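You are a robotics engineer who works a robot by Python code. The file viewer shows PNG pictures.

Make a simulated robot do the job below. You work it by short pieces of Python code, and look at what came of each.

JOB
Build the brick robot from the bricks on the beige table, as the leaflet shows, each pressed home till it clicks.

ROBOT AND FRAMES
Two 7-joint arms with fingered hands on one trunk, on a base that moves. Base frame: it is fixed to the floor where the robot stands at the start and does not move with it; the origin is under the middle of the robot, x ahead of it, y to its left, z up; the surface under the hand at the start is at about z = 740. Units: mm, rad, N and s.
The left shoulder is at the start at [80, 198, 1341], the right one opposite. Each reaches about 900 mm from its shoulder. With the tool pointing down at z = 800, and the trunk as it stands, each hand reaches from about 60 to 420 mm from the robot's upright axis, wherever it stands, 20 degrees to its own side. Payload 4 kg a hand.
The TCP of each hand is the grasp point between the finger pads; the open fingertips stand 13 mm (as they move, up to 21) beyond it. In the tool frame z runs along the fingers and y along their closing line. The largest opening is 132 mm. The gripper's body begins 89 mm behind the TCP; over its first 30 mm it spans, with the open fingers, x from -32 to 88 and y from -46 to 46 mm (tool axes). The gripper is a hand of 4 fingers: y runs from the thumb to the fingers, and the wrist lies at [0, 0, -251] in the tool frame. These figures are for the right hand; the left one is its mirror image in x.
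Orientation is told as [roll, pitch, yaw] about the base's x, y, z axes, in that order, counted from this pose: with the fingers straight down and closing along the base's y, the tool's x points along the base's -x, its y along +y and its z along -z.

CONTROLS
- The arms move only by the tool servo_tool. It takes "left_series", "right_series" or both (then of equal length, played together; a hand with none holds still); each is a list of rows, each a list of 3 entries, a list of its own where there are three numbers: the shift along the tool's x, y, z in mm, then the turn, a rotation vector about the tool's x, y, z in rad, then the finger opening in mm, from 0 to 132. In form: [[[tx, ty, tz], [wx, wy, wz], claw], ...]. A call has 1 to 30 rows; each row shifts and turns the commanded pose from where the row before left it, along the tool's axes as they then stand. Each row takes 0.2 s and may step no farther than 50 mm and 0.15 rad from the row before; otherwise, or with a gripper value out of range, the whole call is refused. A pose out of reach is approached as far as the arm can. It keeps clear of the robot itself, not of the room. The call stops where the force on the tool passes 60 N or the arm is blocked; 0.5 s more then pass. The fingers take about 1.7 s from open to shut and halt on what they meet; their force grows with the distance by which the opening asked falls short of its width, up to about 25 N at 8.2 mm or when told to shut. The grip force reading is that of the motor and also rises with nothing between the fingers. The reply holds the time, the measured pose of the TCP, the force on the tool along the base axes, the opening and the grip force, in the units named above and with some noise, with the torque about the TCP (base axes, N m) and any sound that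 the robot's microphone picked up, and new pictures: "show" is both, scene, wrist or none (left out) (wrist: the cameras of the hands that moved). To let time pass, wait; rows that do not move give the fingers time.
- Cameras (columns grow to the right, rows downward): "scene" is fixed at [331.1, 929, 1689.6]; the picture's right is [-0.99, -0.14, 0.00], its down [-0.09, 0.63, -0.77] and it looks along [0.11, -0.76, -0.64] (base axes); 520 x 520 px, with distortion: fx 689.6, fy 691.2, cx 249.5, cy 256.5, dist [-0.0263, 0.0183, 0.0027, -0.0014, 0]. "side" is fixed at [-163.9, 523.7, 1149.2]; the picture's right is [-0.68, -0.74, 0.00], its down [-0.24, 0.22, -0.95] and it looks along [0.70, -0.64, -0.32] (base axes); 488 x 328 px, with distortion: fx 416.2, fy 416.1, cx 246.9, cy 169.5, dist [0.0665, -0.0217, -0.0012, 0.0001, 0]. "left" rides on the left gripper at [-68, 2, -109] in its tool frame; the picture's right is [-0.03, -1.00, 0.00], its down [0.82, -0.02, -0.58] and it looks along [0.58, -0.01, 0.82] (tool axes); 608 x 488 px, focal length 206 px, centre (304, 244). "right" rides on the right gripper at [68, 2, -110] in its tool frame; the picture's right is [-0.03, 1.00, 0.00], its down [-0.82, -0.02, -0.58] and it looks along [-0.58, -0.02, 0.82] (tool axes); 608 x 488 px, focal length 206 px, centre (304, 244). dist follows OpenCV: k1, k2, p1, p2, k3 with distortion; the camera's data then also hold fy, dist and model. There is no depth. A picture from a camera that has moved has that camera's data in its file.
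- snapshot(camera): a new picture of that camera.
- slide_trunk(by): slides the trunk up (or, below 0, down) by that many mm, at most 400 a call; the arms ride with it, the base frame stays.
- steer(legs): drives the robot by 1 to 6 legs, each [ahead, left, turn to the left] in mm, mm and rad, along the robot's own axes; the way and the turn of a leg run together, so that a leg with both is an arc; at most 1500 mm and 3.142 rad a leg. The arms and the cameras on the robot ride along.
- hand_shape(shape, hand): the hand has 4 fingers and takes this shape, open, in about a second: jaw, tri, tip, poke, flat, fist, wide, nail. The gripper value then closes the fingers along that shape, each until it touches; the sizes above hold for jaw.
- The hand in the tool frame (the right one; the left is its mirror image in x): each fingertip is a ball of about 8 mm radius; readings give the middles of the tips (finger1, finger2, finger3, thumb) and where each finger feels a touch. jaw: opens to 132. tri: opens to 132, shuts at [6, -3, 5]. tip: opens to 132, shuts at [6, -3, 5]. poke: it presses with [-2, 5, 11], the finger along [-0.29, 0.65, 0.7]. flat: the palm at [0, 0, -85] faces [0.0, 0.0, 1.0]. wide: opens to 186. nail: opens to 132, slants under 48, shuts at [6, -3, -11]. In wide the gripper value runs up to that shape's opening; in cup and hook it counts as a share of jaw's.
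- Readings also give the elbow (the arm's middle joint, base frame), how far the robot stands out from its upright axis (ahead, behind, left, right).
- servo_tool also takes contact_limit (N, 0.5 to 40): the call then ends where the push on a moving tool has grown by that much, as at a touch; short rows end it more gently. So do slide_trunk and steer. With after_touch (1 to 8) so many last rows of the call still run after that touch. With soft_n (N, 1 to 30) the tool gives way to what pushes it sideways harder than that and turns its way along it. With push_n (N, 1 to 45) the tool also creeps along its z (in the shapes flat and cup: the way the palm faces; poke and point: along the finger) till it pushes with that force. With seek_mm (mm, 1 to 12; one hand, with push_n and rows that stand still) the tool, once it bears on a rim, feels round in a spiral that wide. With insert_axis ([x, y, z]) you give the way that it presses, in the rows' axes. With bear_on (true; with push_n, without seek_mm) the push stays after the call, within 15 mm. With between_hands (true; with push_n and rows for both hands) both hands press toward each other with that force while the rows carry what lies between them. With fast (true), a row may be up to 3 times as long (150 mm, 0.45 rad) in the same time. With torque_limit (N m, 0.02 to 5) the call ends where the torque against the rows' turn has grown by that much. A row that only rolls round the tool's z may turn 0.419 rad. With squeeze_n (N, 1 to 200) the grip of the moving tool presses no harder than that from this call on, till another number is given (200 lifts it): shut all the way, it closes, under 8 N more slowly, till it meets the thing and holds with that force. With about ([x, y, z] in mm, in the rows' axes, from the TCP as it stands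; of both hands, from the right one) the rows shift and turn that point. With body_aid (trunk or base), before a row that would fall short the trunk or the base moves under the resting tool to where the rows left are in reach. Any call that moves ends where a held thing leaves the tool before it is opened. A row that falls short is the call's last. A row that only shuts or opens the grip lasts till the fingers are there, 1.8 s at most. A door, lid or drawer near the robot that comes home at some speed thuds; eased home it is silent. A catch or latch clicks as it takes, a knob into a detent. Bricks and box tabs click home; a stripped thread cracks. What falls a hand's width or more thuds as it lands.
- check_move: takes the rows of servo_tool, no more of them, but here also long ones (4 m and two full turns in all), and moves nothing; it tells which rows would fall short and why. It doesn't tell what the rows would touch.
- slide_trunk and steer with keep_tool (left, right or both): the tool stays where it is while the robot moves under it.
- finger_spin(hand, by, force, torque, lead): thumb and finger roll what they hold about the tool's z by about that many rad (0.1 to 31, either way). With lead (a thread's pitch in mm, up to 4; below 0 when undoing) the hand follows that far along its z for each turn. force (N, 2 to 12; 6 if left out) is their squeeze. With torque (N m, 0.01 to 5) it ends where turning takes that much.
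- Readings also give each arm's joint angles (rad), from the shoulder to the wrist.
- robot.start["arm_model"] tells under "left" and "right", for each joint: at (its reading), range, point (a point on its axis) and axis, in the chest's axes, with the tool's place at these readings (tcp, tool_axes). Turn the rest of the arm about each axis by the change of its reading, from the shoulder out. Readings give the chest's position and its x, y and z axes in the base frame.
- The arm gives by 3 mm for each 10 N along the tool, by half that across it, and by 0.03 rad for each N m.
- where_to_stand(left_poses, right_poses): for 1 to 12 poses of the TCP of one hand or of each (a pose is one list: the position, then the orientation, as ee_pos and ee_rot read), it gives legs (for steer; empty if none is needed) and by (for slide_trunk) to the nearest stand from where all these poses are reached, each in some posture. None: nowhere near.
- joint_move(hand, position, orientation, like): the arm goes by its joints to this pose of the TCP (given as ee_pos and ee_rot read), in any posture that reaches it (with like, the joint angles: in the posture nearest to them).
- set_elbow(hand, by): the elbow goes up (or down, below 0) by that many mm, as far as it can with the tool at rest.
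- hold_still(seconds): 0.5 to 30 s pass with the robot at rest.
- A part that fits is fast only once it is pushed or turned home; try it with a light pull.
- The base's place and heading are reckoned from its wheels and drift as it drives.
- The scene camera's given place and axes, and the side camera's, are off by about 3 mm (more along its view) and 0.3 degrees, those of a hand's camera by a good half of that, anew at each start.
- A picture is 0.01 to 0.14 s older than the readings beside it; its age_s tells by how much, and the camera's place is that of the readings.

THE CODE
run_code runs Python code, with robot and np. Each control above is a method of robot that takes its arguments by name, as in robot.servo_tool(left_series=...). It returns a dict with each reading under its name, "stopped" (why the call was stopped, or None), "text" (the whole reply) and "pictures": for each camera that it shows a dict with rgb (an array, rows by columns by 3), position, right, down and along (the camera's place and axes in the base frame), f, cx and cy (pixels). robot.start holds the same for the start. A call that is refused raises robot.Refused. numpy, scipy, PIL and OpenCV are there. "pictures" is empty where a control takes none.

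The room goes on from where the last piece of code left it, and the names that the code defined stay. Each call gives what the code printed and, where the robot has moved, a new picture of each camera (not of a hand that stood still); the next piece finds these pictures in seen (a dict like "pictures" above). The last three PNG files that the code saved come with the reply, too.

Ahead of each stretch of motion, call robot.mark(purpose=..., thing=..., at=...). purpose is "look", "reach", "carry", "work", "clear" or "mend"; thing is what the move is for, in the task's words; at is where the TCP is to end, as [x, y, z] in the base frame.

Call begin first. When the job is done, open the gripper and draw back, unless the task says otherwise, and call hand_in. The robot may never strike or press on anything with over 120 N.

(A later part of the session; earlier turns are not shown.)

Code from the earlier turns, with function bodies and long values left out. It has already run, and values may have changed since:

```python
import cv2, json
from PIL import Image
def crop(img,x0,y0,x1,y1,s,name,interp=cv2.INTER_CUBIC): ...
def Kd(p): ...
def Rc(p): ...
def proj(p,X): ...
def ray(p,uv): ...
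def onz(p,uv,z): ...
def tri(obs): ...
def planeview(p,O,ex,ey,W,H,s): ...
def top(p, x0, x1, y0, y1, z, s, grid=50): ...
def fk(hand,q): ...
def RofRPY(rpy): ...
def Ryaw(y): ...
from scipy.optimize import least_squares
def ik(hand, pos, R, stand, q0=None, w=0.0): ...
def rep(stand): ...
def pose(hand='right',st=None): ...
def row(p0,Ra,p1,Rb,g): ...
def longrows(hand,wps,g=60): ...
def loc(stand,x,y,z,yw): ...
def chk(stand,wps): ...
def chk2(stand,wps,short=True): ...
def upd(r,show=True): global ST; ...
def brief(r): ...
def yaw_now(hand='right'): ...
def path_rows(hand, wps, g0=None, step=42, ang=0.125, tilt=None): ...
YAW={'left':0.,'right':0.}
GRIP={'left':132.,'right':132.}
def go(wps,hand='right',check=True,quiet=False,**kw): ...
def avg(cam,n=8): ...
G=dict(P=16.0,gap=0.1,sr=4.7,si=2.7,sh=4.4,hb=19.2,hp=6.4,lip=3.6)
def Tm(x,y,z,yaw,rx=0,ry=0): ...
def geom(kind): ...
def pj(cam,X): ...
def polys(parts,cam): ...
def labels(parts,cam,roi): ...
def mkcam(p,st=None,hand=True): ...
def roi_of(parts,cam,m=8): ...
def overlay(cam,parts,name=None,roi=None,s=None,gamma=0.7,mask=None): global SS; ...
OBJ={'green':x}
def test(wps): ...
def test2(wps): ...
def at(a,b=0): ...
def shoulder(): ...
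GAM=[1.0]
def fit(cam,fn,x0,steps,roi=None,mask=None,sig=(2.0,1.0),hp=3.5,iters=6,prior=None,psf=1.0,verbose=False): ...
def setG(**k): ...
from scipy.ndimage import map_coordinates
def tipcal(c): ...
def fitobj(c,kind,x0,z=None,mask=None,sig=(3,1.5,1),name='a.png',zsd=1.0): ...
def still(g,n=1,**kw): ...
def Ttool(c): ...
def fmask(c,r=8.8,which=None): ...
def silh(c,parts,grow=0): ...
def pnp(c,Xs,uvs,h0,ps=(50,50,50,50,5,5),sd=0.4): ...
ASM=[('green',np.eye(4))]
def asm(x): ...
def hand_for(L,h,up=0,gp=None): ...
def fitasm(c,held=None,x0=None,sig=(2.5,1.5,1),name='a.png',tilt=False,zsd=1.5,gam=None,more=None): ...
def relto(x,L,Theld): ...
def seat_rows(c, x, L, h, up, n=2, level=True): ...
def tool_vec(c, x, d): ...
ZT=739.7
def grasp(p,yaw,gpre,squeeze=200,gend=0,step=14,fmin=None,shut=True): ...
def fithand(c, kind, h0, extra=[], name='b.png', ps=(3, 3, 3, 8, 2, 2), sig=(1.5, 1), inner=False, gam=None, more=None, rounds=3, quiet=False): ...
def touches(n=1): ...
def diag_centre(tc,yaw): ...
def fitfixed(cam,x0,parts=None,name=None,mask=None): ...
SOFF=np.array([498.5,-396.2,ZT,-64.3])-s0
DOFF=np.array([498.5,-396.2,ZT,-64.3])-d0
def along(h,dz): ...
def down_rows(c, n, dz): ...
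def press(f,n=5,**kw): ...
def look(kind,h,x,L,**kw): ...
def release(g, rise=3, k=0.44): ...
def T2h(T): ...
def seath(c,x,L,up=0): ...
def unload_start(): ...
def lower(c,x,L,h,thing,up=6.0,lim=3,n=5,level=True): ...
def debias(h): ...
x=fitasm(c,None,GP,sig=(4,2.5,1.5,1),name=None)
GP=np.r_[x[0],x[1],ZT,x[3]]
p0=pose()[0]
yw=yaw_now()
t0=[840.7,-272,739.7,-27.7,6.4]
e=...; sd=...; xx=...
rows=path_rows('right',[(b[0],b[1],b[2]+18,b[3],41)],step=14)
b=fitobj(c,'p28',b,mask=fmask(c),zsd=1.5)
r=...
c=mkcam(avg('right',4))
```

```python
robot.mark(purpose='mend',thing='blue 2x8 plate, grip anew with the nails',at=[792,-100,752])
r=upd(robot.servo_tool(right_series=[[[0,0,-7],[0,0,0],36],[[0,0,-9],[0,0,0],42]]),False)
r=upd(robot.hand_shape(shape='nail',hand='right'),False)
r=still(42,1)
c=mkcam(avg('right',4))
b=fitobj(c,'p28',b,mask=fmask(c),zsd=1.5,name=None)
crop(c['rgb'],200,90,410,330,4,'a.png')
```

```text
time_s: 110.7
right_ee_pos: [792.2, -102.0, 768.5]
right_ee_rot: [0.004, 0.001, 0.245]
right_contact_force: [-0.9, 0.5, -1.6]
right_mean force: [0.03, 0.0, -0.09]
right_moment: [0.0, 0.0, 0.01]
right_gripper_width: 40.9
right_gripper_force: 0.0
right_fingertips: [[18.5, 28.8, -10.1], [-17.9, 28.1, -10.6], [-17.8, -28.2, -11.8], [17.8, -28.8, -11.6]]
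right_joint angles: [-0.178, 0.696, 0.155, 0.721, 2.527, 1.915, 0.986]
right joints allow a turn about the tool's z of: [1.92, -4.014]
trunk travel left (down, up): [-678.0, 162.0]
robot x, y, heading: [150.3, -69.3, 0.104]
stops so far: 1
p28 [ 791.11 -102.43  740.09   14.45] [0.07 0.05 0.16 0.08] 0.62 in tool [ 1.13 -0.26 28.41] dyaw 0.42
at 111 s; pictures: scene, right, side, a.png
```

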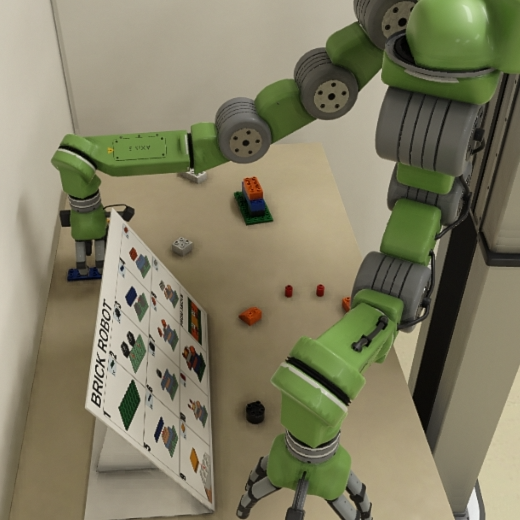

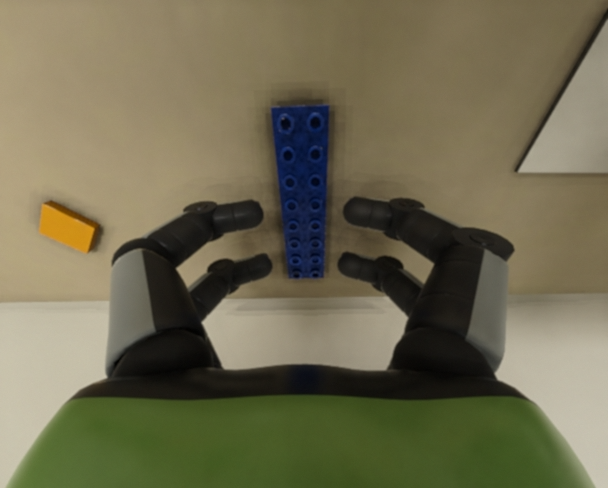

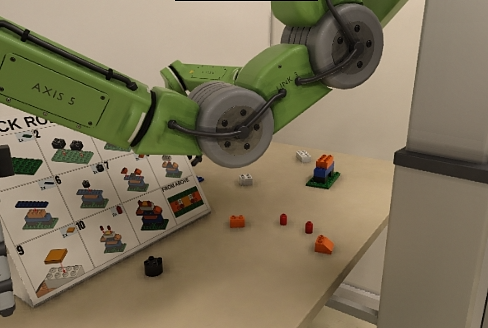

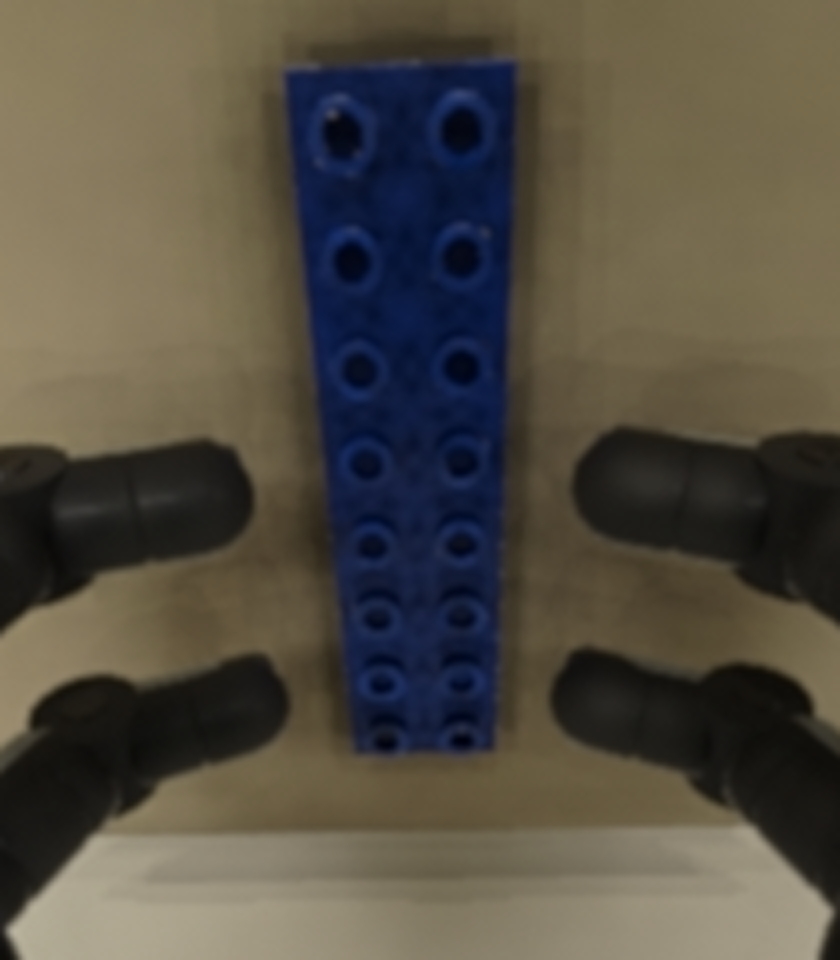

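```python
print(test([(b[0],b[1],b[2]-6,b[3],42)]))
rows=path_rows('right',[(b[0],b[1],b[2]+5,b[3],42)],step=14); YAW['right']=b[3]
r=upd(robot.servo_tool(right_series=rows),False)
r=still(42,6,push_n=4)
c=mkcam(avg('right',4))
b=fitobj(c,'p28',b,mask=fmask(c),zsd=1.5,name=None)
crop(c['rgb'],200,90,410,330,4,'a.png')
```

```text
every row is in reach
time_s: 113.5
right_ee_pos: [791.6, -102.1, 737.5]
right_ee_rot: [0.002, -0.006, 0.255]
right_contact_force: [-0.2, -0.9, 3.5]
right_mean force: [0.16, 0.14, 0.67]
right_moment: [0.05, 0.04, 0.05]
right_gripper_width: 41.1
right_gripper_force: 0.1
right_fingertips: [[17.7, 29.2, -11.0], [-17.9, 28.1, -10.6], [-17.8, -28.2, -11.8], [17.8, -28.8, -11.6]]
right_touch: [[19.8, 25.3, -3.0], -, -, -]
right_joint angles: [-0.178, 0.754, 0.063, 0.649, 2.602, 1.758, 1.052]
right joints allow a turn about the tool's z of: [1.92, -4.189]
trunk travel left (down, up): [-678.0, 162.0]
robot x, y, heading: [150.3, -69.3, 0.104]
stops so far: 1
p28 [ 791.34 -103.17  740.31   14.56] [0.05 0.03 0.08 0.05] 0.58 in tool [ 0.5  -0.96 -2.81] dyaw -0.05
at 113 s; pictures: scene, right, side, a.png
```

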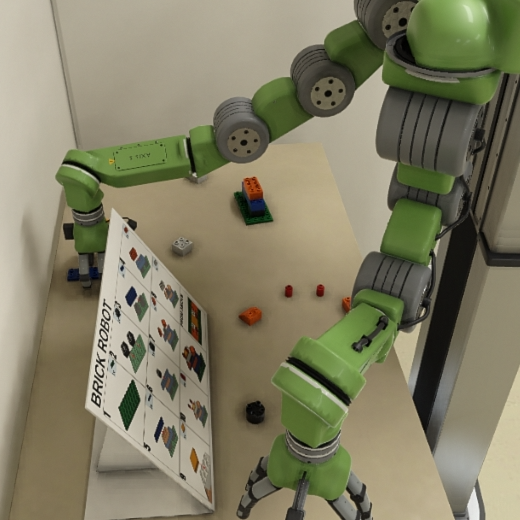

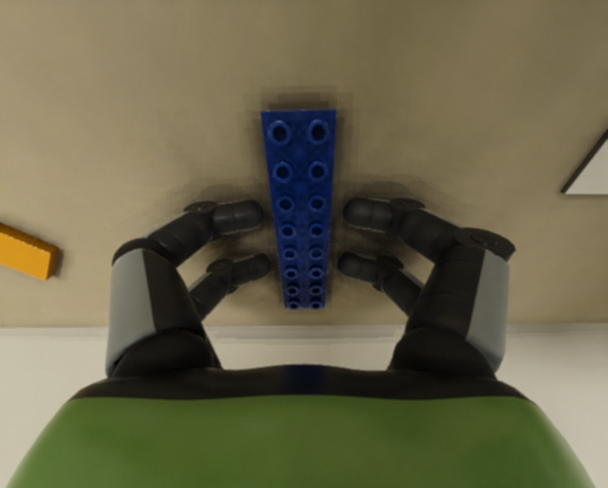

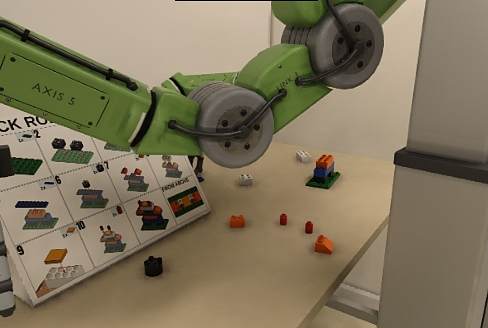

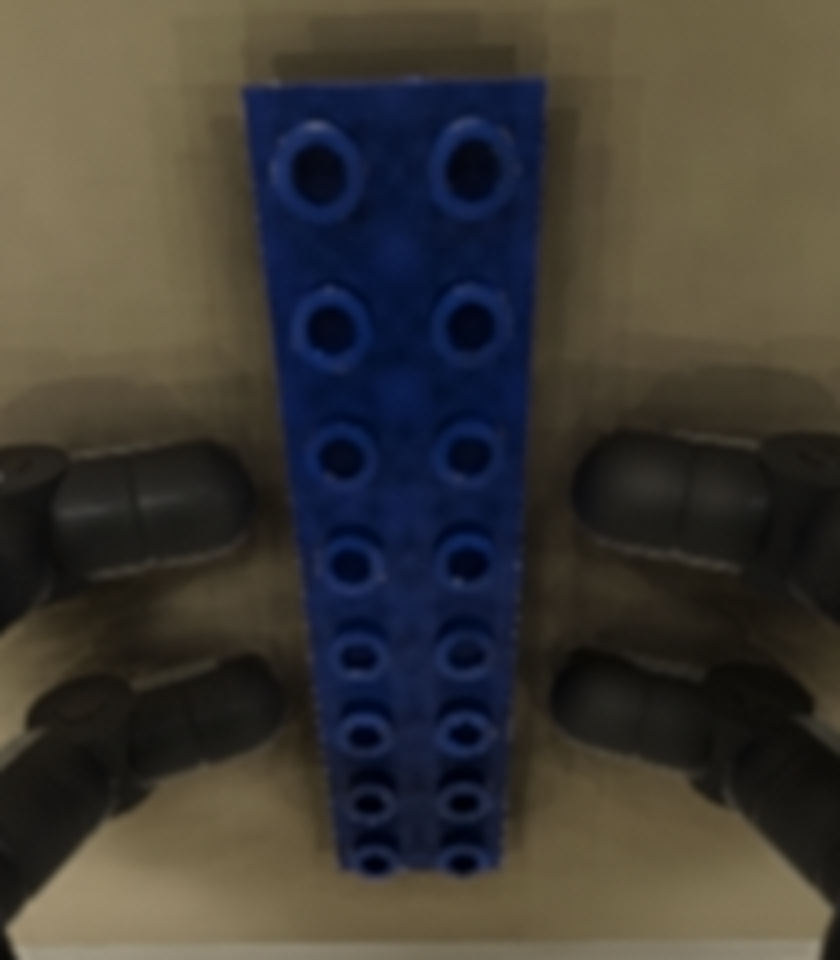

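```python
GRIP['right']=0
r=upd(robot.servo_tool(right_series=[[[0,0,0],[0,0,0],42]]*2+[[[0,0,0],[0,0,0],0]]*3,push_n=9,squeeze_n=10))
c=mkcam(avg('right',4))
h=fithand(c,'p28',np.array([-0.5,-0.5,3,0,0,0]),ps=(3,3,6,8,10,10),sig=(3,1.5,1),gam=1.0)
```

```text
time_s: 115.0
right_ee_pos: [792.9, -101.8, 735.9]
right_ee_rot: [-0.001, -0.008, 0.253]
right_contact_force: [0.1, 0.7, 9.5]
right_mean force: [-0.69, -0.14, 7.77]
right_moment: [-0.02, 0.0, -0.02]
right_gripper_width: 29.6
right_gripper_force: 9.6
right_fingertips: [[17.9, 21.9, -11.9], [-18.8, 21.4, -11.6], [-17.9, -22.1, -11.9], [17.3, -23.2, -11.9]]
right_touch: [[18.6, 17.2, -7.2], [-17.9, 15.7, -7.9], [-17.8, -17.7, -7.5], [18.0, -20.0, -6.0]]
right_joint angles: [-0.178, 0.768, 0.051, 0.635, 2.608, 1.738, 1.061]
right joints allow a turn about the tool's z of: [1.92, -4.189]
trunk travel left (down, up): [-678.0, 162.0]
robot x, y, heading: [150.3, -69.3, 0.104]
stops so far: 1
in hand p28 [-1.47 -0.52  3.56  0.12  0.22  0.15] [0.03 0.04 0.12 0.06 0.31 0.17] 0.54
at 115 s; pictures: scene, right, side, b.png
```

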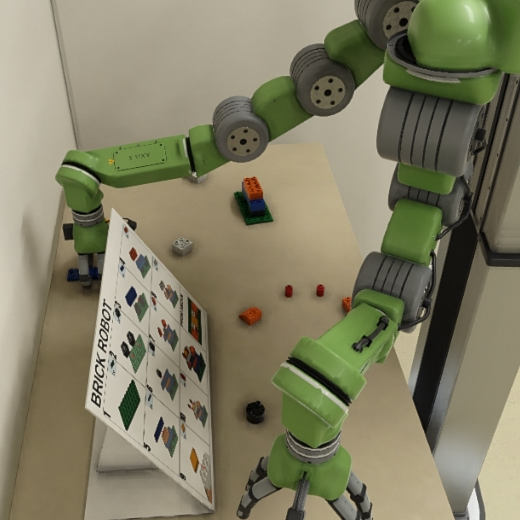

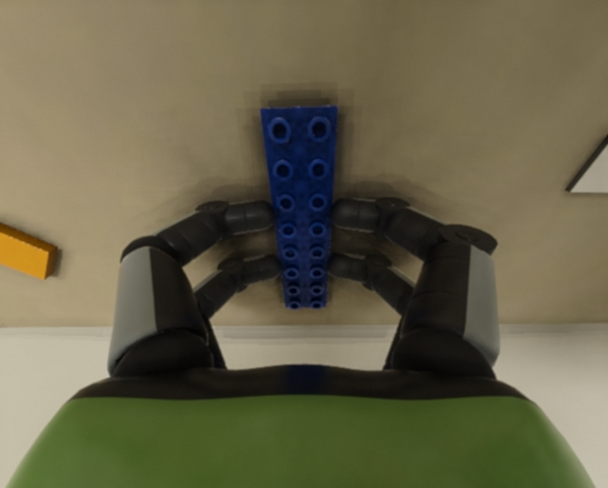

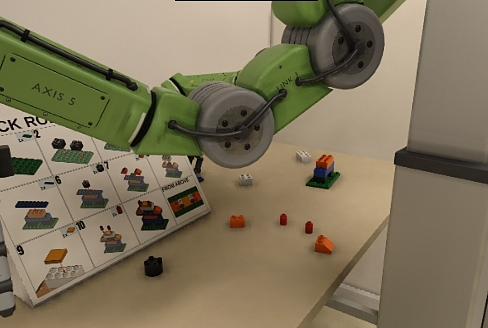

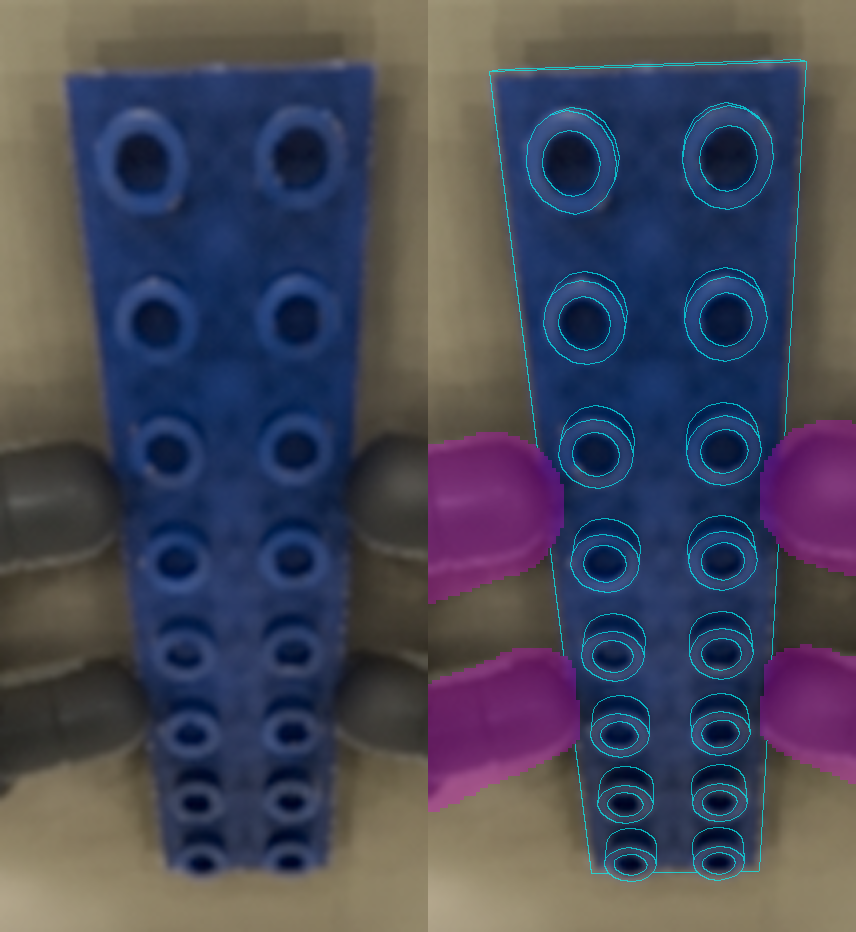

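```python
robot.mark(purpose='carry',thing='blue 2x8 plate, onto the orange brick',at=[506,-381,801])
r=upd(robot.servo_tool(right_series=[[[0,0,-6],[0,0,0],0],[[0,0,-8],[0,0,0],0],[[0,0,-8],[0,0,0],0]]))
c=mkcam(avg('right',4))
h=fithand(c,'p28',h,ps=(3,3,6,8,10,10),sig=(3,1.5,1),gam=1.0)
```

```text
time_s: 116.0
right_ee_pos: [790.1, -103.5, 752.7]
right_ee_rot: [0.001, -0.004, 0.253]
right_contact_force: [0.1, 0.3, 0.3]
right_moment: [-0.01, -0.02, -0.02]
right_gripper_width: 26.6
right_gripper_force: 9.5
right_fingertips: [[18.2, 19.1, -12.4], [-17.6, 20.3, -12.3], [-17.7, -20.6, -10.5], [17.6, -22.1, -11.2]]
right_touch: [[17.4, 15.0, -4.9], [-18.6, 15.4, -4.6], [-17.9, -17.1, -3.8], [19.5, -17.5, -3.6]]
right_joint angles: [-0.178, 0.7, 0.126, 0.71, 2.557, 1.852, 1.009]
right joints allow a turn about the tool's z of: [1.92, -4.014]
trunk travel left (down, up): [-678.0, 162.0]
robot x, y, heading: [150.3, -69.3, 0.104]
stops so far: 1
in hand p28 [-1.35 -1.01  0.68  0.69  2.17  0.09] [0.03 0.04 0.12 0.06 0.32 0.17] 0.56
at 116 s; pictures: scene, right, side, b.png
```

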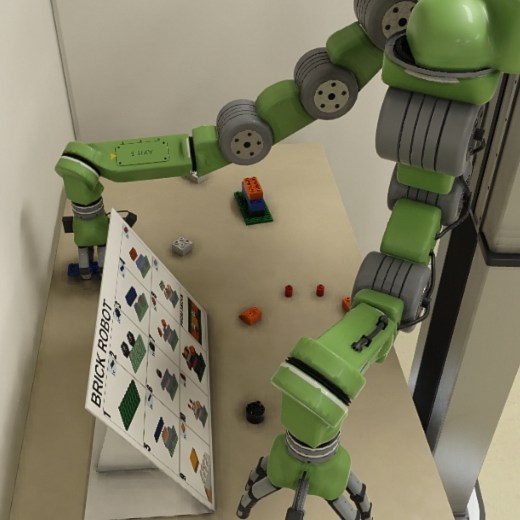

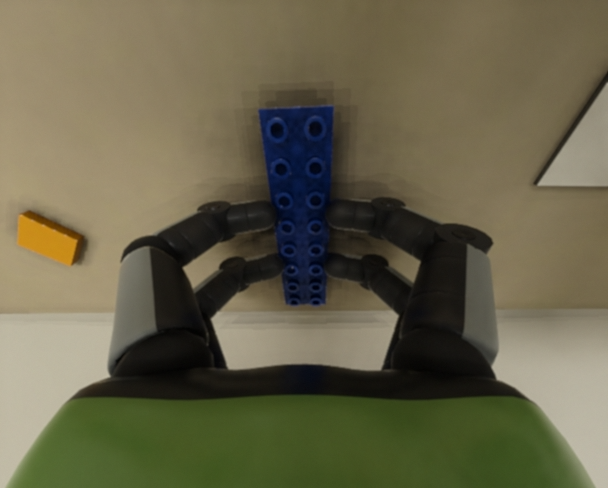

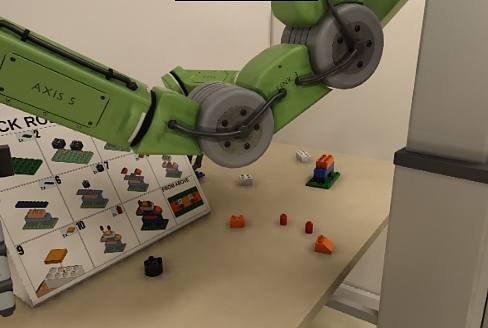

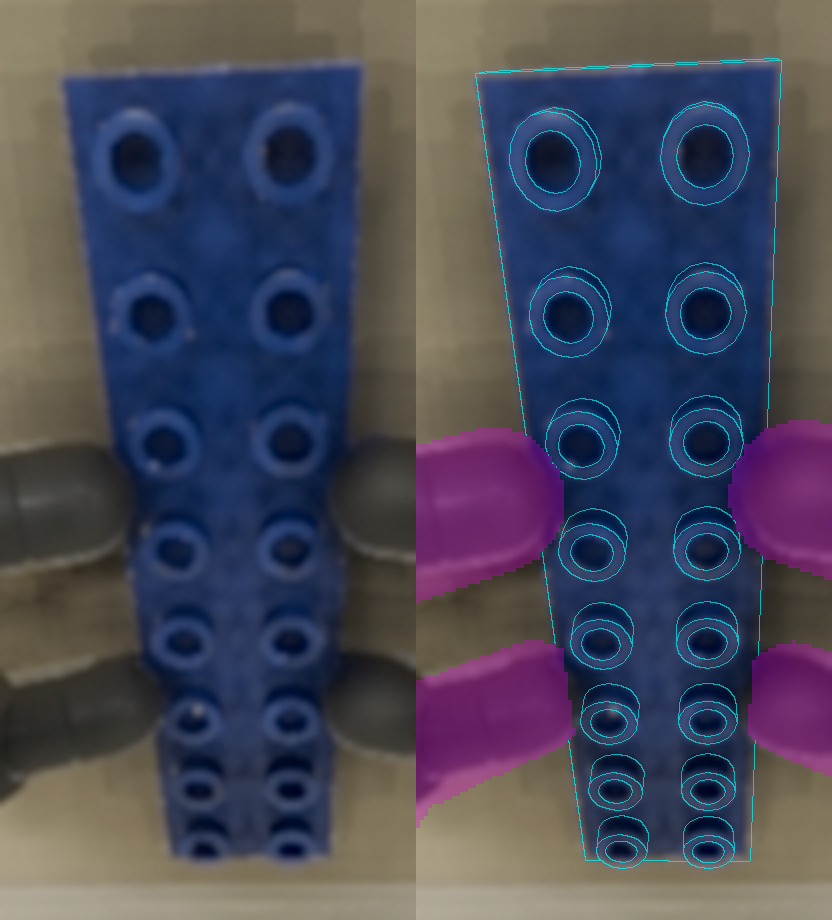

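```python
r=upd(robot.hold_still(seconds=1.0))
c=mkcam(avg('right',4))
h=fithand(c,'p28',h,ps=(3,3,6,8,10,10),gam=1.0,name=None)
```

```text
time_s: 117.0
right_ee_pos: [790.1, -103.4, 752.6]
right_ee_rot: [0.001, -0.003, 0.253]
right_contact_force: [0.5, -0.1, 0.0]
right_mean force: [0.08, 0.15, 0.07]
right_moment: [-0.01, 0.05, 0.04]
right_gripper_width: 26.6
right_gripper_force: 10.1
right_fingertips: [[18.2, 19.1, -12.4], [-17.6, 20.3, -12.3], [-17.7, -20.6, -10.5], [17.6, -22.1, -11.2]]
right_touch: [[18.1, 15.1, -4.6], [-18.6, 15.5, -4.3], [-17.6, -16.6, -4.3], [18.8, -17.1, -4.4]]
right_joint angles: [-0.178, 0.702, 0.124, 0.709, 2.557, 1.852, 1.009]
trunk travel left (down, up): [-678.0, 162.0]
robot x, y, heading: [150.3, -69.3, 0.104]
stops so far: 1
in hand p28 [-1.35 -1.    0.69  0.69  2.19  0.1 ] [0.03 0.04 0.13 0.06 0.33 0.17] 0.57
at 117 s; pictures: scene, side
```

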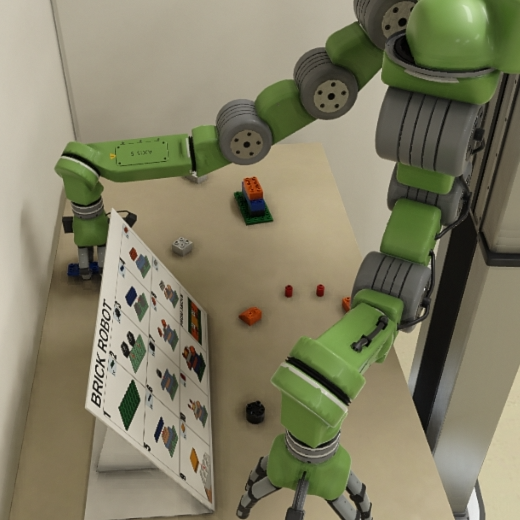

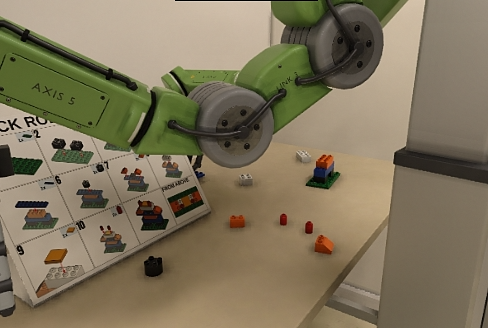

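```python
L=Tm(0,0,64.0,0); hh=h.copy(); hh[4]-=0.25; hh[5]=0
p,yw,tl=hand_for(L,hh,10); print(p,yw,tl)
r=go([(778,-122,785,10,0),(680,-245,820,-16,0),(560,-350,830,-54,0),(p[0]+8,p[1]+4,p[2]+8,yw+2,0),(*p,yw,0)],step=36,tilt=tl)
c=mkcam(avg('right',4))
h=fithand(c,'p28',h,ps=(3,3,6,8,10,10),gam=1.0)
held=('p28',Ttool(c)@Tm(*h),1e4)
x=fitasm(c,held,sig=(4,2.5,1.5,1)); x=fitasm(c,held,x); E=relto(x,L,held[1])
```

```text
[ 507.39 -382.26  812.98] -68.5622265881664 [-0.03 -0.  ]
time_s: 121.2
right_ee_pos: [508.8, -379.6, 815.3]
right_ee_rot: [-0.036, -0.004, -1.2]
right_contact_force: [-0.6, -0.6, 0.6]
right_moment: [-0.03, 0.02, 0.0]
right_gripper_width: 25.8
right_gripper_force: 9.9
right_fingertips: [[17.6, 20.0, -11.1], [-17.9, 20.5, -10.9], [-17.7, -20.6, -10.5], [18.3, -21.5, -12.0]]
right_touch: [[17.9, 15.3, -4.1], [-19.0, 14.8, -4.0], [-18.2, -16.1, -3.7], [18.2, -16.8, -5.7]]
right_joint angles: [0.52, -0.494, 0.757, 1.738, 1.936, 2.728, 1.164]
right joints allow a turn about the tool's z of: [1.92, -0.873]
trunk travel left (down, up): [-678.0, 162.0]
robot x, y, heading: [150.3, -69.3, 0.104]
stops so far: 1
in hand p28 [-1.19 -0.84  0.35  0.9   1.02 -0.24] [0.04 0.04 0.14 0.07 0.41 0.19] 0.63
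asm [ 509.23 -377.6   739.18  -67.89   -0.      0.01] [0.3  0.44 1.11 0.35 0.2  0.2 ] 0.76
asm [ 509.17 -377.7   738.82  -68.2    -0.      0.01] [0.33 0.35 1.11 0.33 0.2  0.2 ] 0.8
held rel. to its seat: xyz [ 0.41 -1.87 12.86] rpy deg [-1.05 -0.45  0.36]
at 121 s; pictures: scene, right, side, b.png, a.png
```

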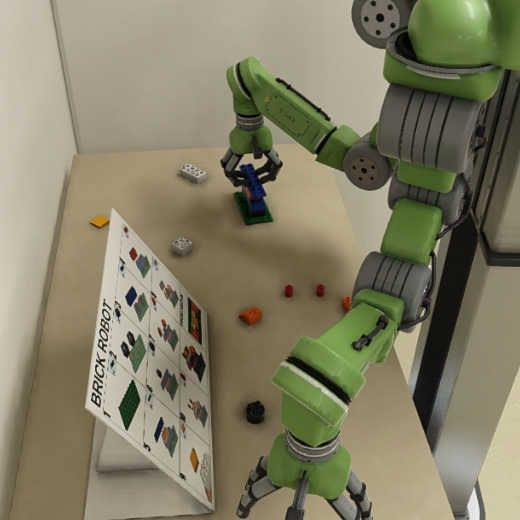

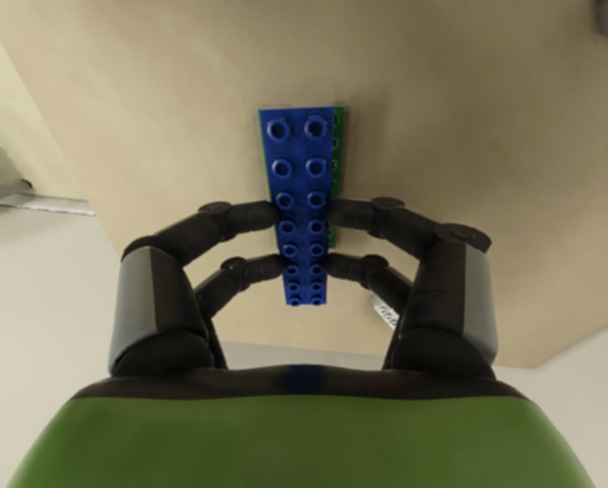

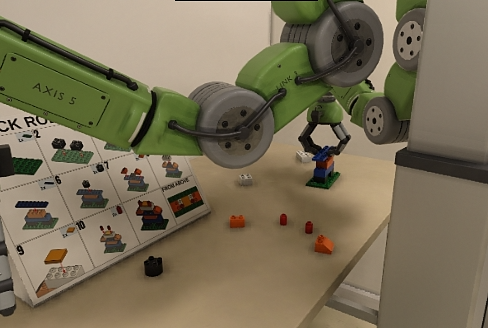

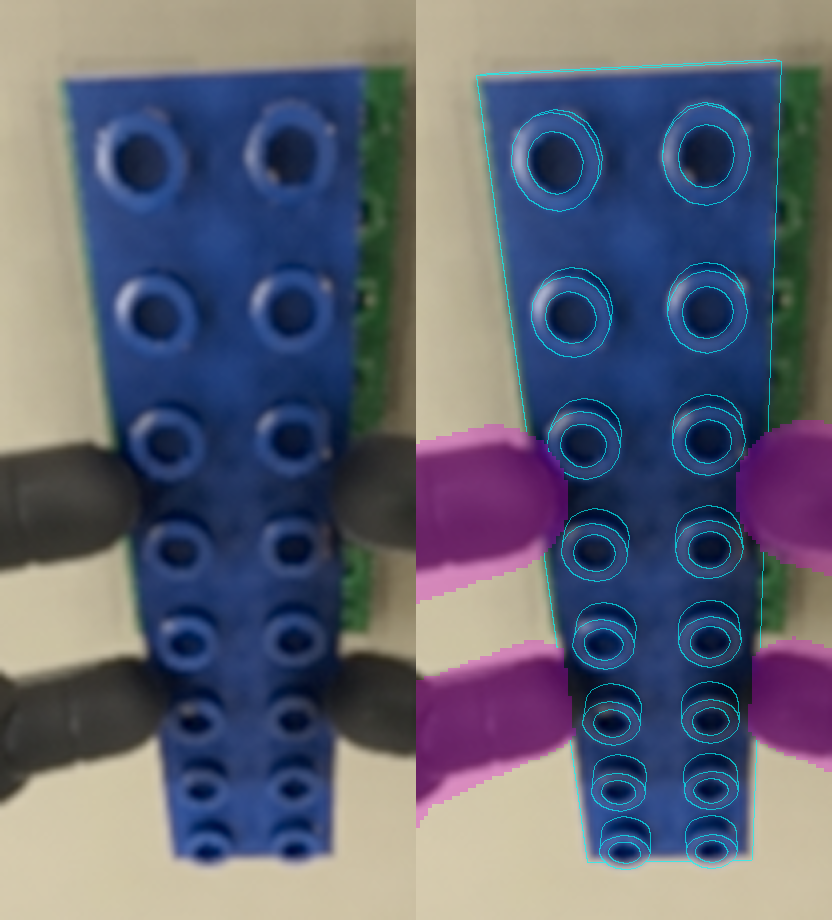

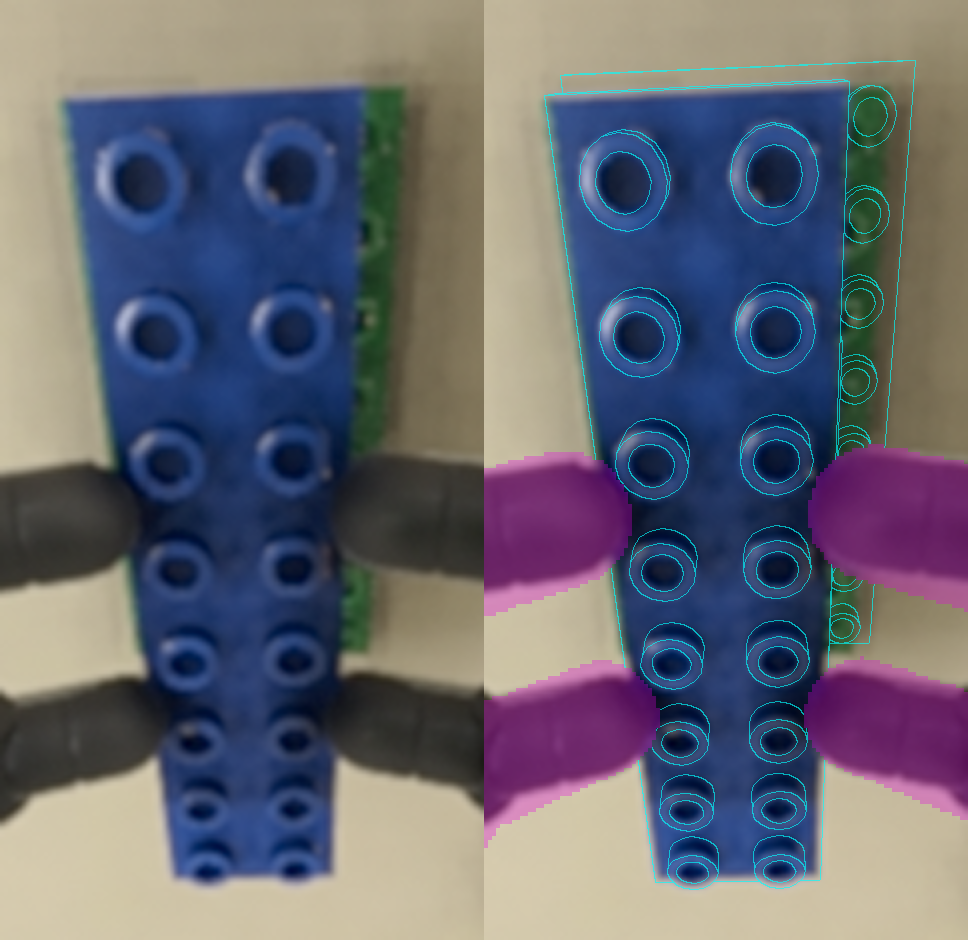

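```python
def fitasm2(c,held,x0,sig=(2.5,1.5,1),name='a.png',zsd=0.8,tsd=0.1,z0=None,gam=None,roi=None):
    x0=np.r_[x0[0],x0[1],z0 or 740.0,x0[3],0.3,-0.15]; m=fmask(c,10.5); ex=[held] if held is not None else []
    if held is not None: m&=~silh(c,[held],-3)
    old=GAM[0]; GAM[0]=gam or old
    x,sd,e=fit(c,lambda x:asm(x)+ex,x0,[.4,.4,.8,.4,.3,.3],sig=sig,psf=.85,mask=m,prior=(x0,[20,20,zsd,20,tsd,tsd]),iters=8,roi=roi)
    GAM[0]=old
    print('asm',x,sd,round(e,2))
    if name: overlay(c,asm(x)+ex,name,mask=fmask(c))
    return x
x=fitasm2(c,held,[506,-379.5,740,-67.9],sig=(4,2.5,1.5,1)); E=relto(x,L,held[1])
def fixedrel(camname,x,L,kind,E0,off,name=None,mask=None):
    cc=mkcam(avg(camname,8),hand=False)
    def fn(q):
        T=Tm(q[0],q[1],ZT+0.3,x[3]); return [(k,T@l) for k,l in ASM]+[(kind,T@L@Tm(q[2],q[3],q[4],q[5],E0[4],E0[5]),1e4)]
    q0=np.r_[x[0]-off[0],x[1]-off[1],E0[:4]]
    q,sd,e=fit(cc,fn,q0,[.8,.8,1,.7,.7,1],sig=(2,1),psf=.7,mask=mask,prior=(q0,[5,5,1,4,2,1]),iters=8)
    print(camname,'rel',q[2:],sd[2:],round(e,2),'asm',q[:2]+off[:2])
    if name: overlay(cc,fn(q),name)
    return q
q=fixedrel('side',x,L,'p28',T2h(E),DOFF,'b.png'); q=fixedrel('scene',x,L,'p28',T2h(E),SOFF,'c.png')
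```

```text
asm [ 509.65 -379.68  740.02  -68.34    0.3    -0.15] [0.25 0.28 0.64 0.28 0.1  0.1 ] 0.63
held rel. to its seat: xyz [-1.38 -1.19 11.67] rpy deg [-1.35 -0.28  0.5 ]
side rel [-1.35 -0.42 11.73  0.27] [0.99 1.85 1.37 0.91] 0.89 asm [ 506.29 -382.15]
scene rel [-1.39  0.32 11.32  0.37] [0.98 2.05 1.66 0.93] 0.95 asm [ 506.35 -382.13]
at 121 s; pictures: a.png, b.png, c.png
```

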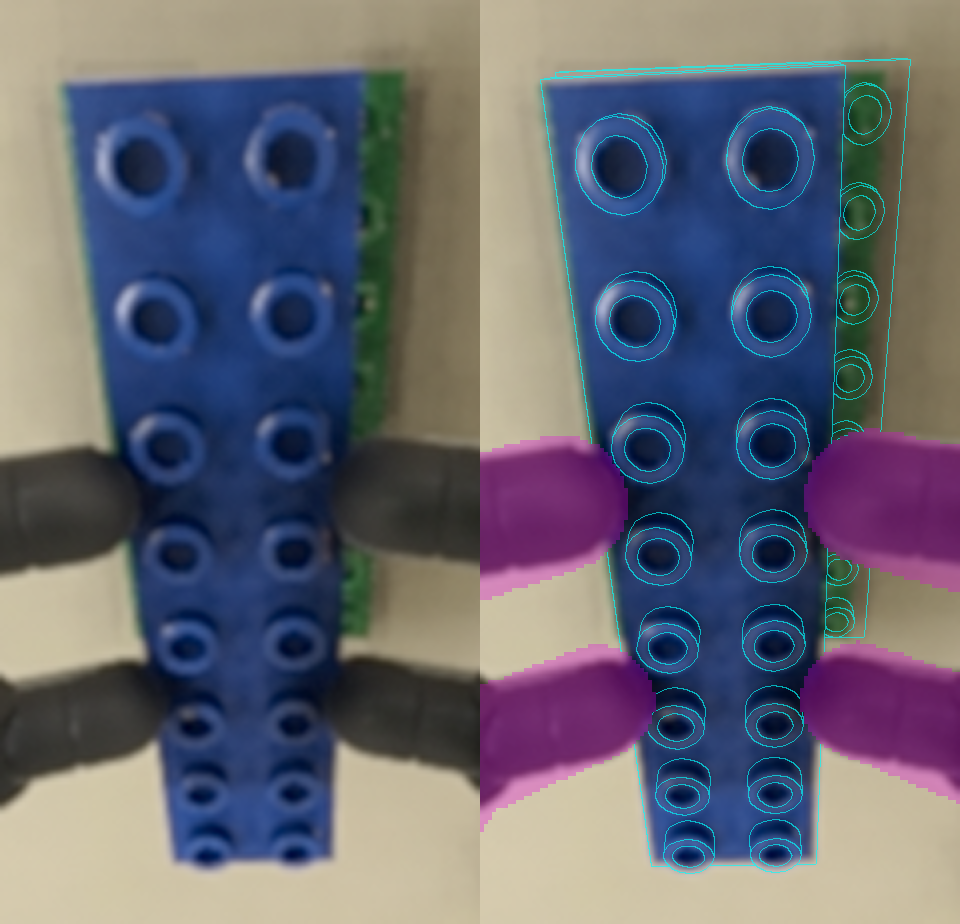

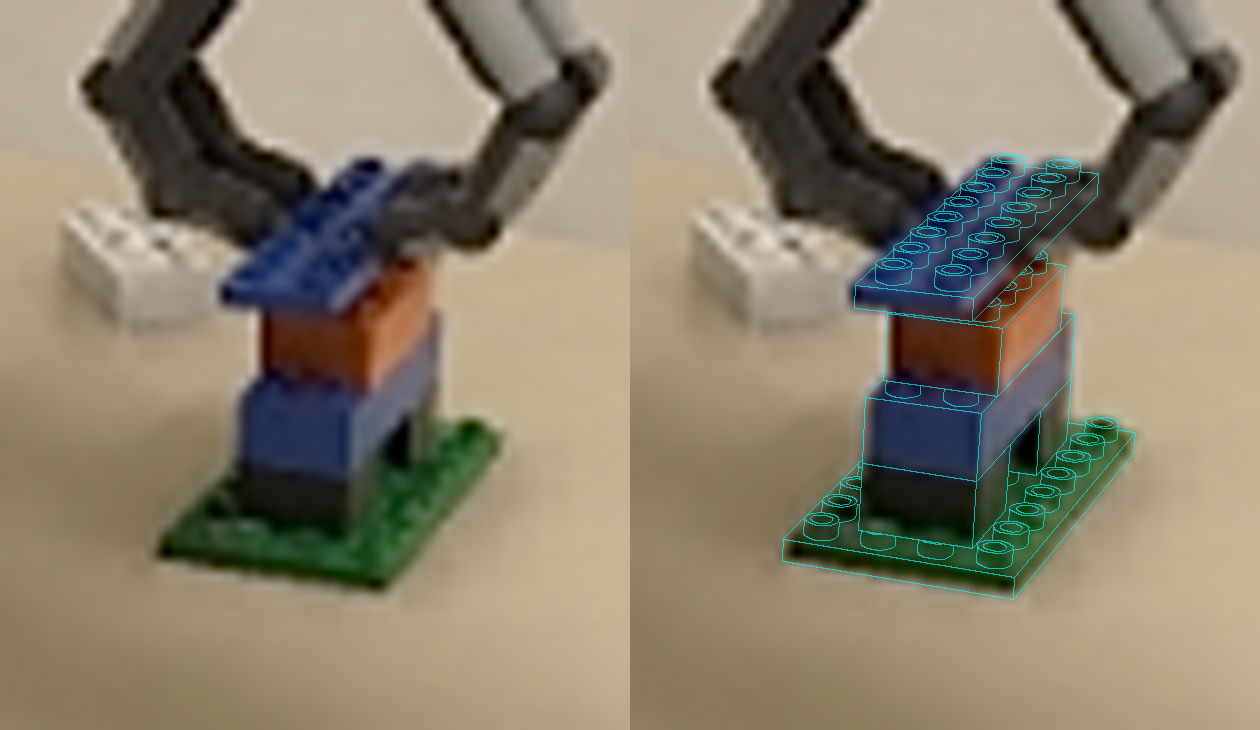

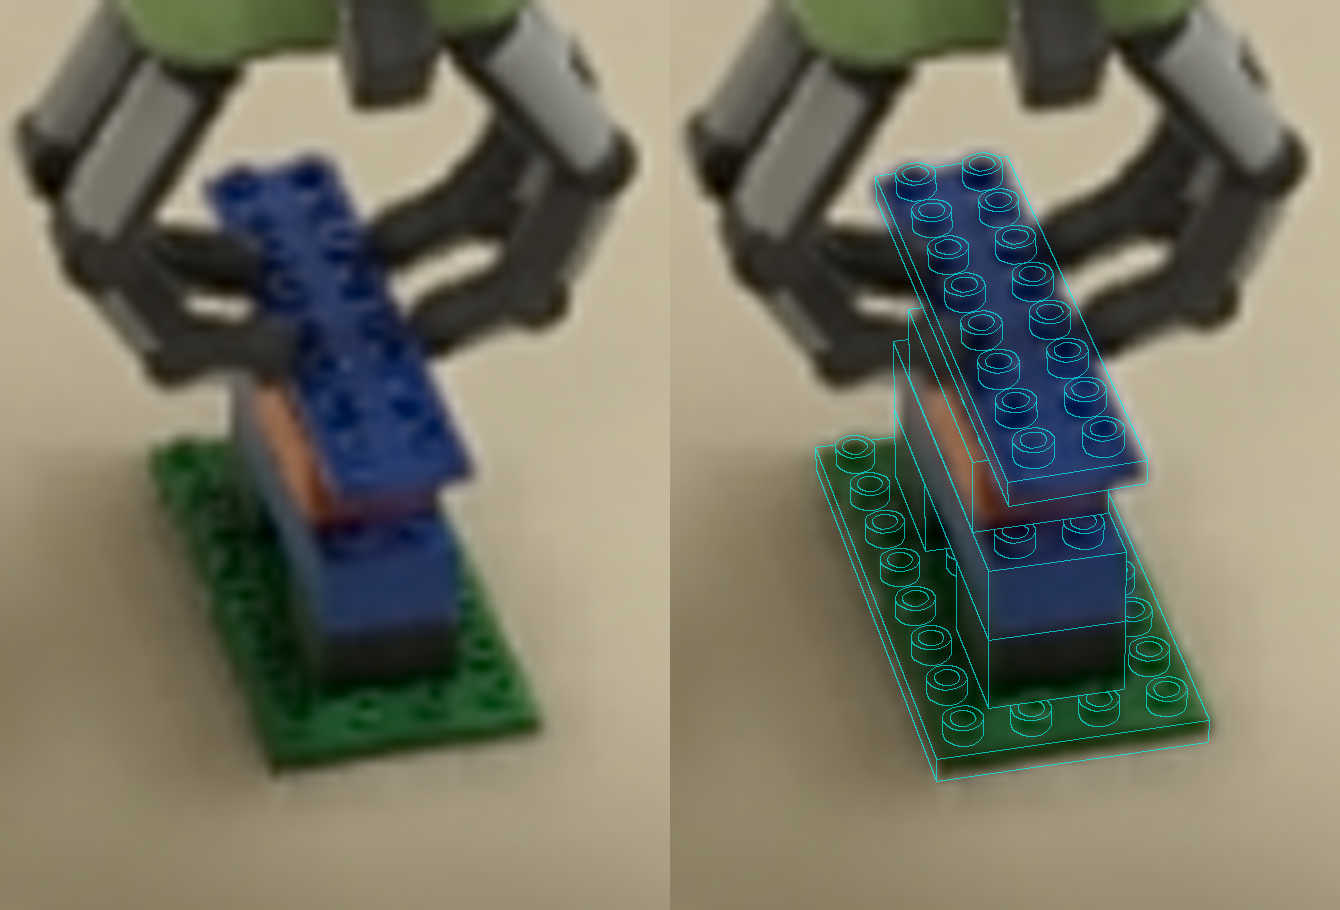

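```python
x=fitasm2(c,held,[505.5,-382,740,-68.1],sig=(1.5,1)); E=relto(x,L,held[1])
x_=fitasm2(c,held,[505.5,-382,740,-68.1],sig=(1.5,1),gam=1.0,name=None); E_=relto(x_,L,held[1])
```

```text
asm [ 509.74 -381.94  739.91  -65.77    0.3    -0.15] [0.38 0.37 0.7  0.34 0.1  0.1 ] 0.67
held rel. to its seat: xyz [-3.56 -0.27 11.78] rpy deg [-1.36 -0.3  -2.08]
asm [ 507.46 -382.3   739.51  -67.93    0.3    -0.16] [0.2  0.31 0.47 0.2  0.1  0.1 ] 0.54
held rel. to its seat: xyz [-3.    1.84 12.16] rpy deg [-1.35 -0.28  0.09]
at 121 s; pictures: a.png
```

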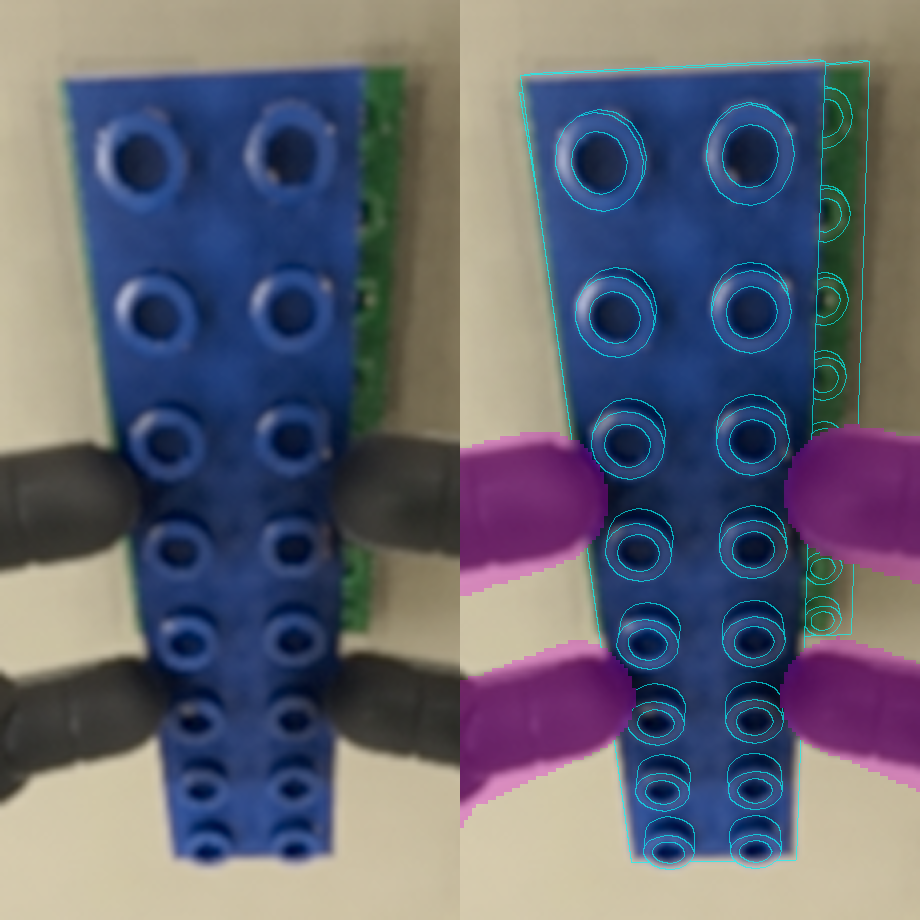

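```python
def green_edges(c,x0,held=None,name='a.png',zsd=0.8,tsd=0.1):
    f=c['f32']+3; lin=(f/150)**1.6
    gr=(lin[...,1]-lin[...,0])/(lin[...,1]+lin[...,0])   # beige < 0 < green
    ok=fmask(c,11); x=np.r_[x0[:4],0.3,-0.15]; xp=x.copy(); xp[2]=740
    for it in range(3):
        T=Tm(*x); obs=[]
        cover=silh(c,asm(x)[1:]+([held] if held is not None else []),0)
        for (ax,sg) in [(0,1),(0,-1),(1,1),(1,-1)]:
            ext=[63.9,31.9]
            for t in np.arange(-ext[1-ax]+2,ext[1-ax]-1.9,2.):
                P_=np.zeros(3);P_[ax]=sg*ext[ax];P_[1-ax]=t
                Cl=np.linalg.inv(T)[:3]@np.r_[c['position'],1]
                P_[2]=0 if sg*Cl[ax]>ext[ax] else 6.4
                Q=P_.copy();Q[ax]+=sg
                u0,u1=pj(c,np.array([P_,Q])@T[:3,:3].T+T[:3,3]); Q2=P_.copy();Q2[1-ax]+=1; tg=pj(c,Q2@T[:3,:3].T+T[:3,3])-u0; n=np.array([-tg[1],tg[0]]);n/=np.linalg.norm(n); n*=np.sign(n@(u1-u0))
                s=np.arange(-4,5.01,0.1); S=u0+s[:,None]*n; iu=np.round(S).astype(int)
                if iu.min()<1 or iu[:,0].max()>606 or iu[:,1].max()>486 or not ok[iu[:,1],iu[:,0]].all(): continue
                ic=np.round(u0-1.2*n).astype(int)
                if cover[ic[1],ic[0]]: continue
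                R_=map_coordinates(lin[...,0],[S[:,1],S[:,0]],order=1); g_=map_coordinates(gr,[S[:,1],S[:,0]],order=1)
                if g_.max()<0.1 or g_[-1]>0: continue
                k0=np.argmax(np.gradient(R_)); lo=R_[max(k0-22,0)];hi=R_[min(k0+22,len(s)-1)]; k=max(k0-22,0)+np.argmax(R_[max(k0-22,0):]>(lo+hi)/2)
                obs.append((P_,S[k],n))
        Ps=np.array([o[0] for o in obs]);Us=np.array([o[1] for o in obs]);Ns=np.array([o[2] for o in obs])
        def fr(q):
            T=Tm(*q[:6]); d=((pj(c,Ps@T[:3,:3].T+T[:3,3])-Us)*Ns).sum(1)-q[6]
            return np.r_[d/0.3/2,(q[2]-xp[2])/zsd,(q[4:6]-xp[4:])/tsd,(q[6]-0.4)/0.3]
        s=least_squares(fr,np.r_[x,0.4],loss='soft_l1'); x=s.x[:6]
    print('edges',s.x,len(obs),np.std(s.fun[:-4])*0.6)
    if name:
        roi=roi_of(asm(x)[:1],c,14); o=overlay(c,asm(x)+([held] if held is not None else []),roi=roi,s=5)
        for u in Us: cv2.circle(o,(int((u[0]-roi[0]+.5)*5),int((u[1]-roi[1]+.5)*5)),1,(255,0,0),-1)
        Image.fromarray(o).save(name)
    return x
x=green_edges(c,x_,held); E=relto(x,L,held[1])
```

```text
edges [ 510.05 -380.4   740.    -69.36    0.3    -0.15    0.4 ] 13 1.3143326442259113
held rel. to its seat: xyz [-2.18 -1.34 11.69] rpy deg [-1.35 -0.27  1.52]
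at 121 s; pictures: a.png
```

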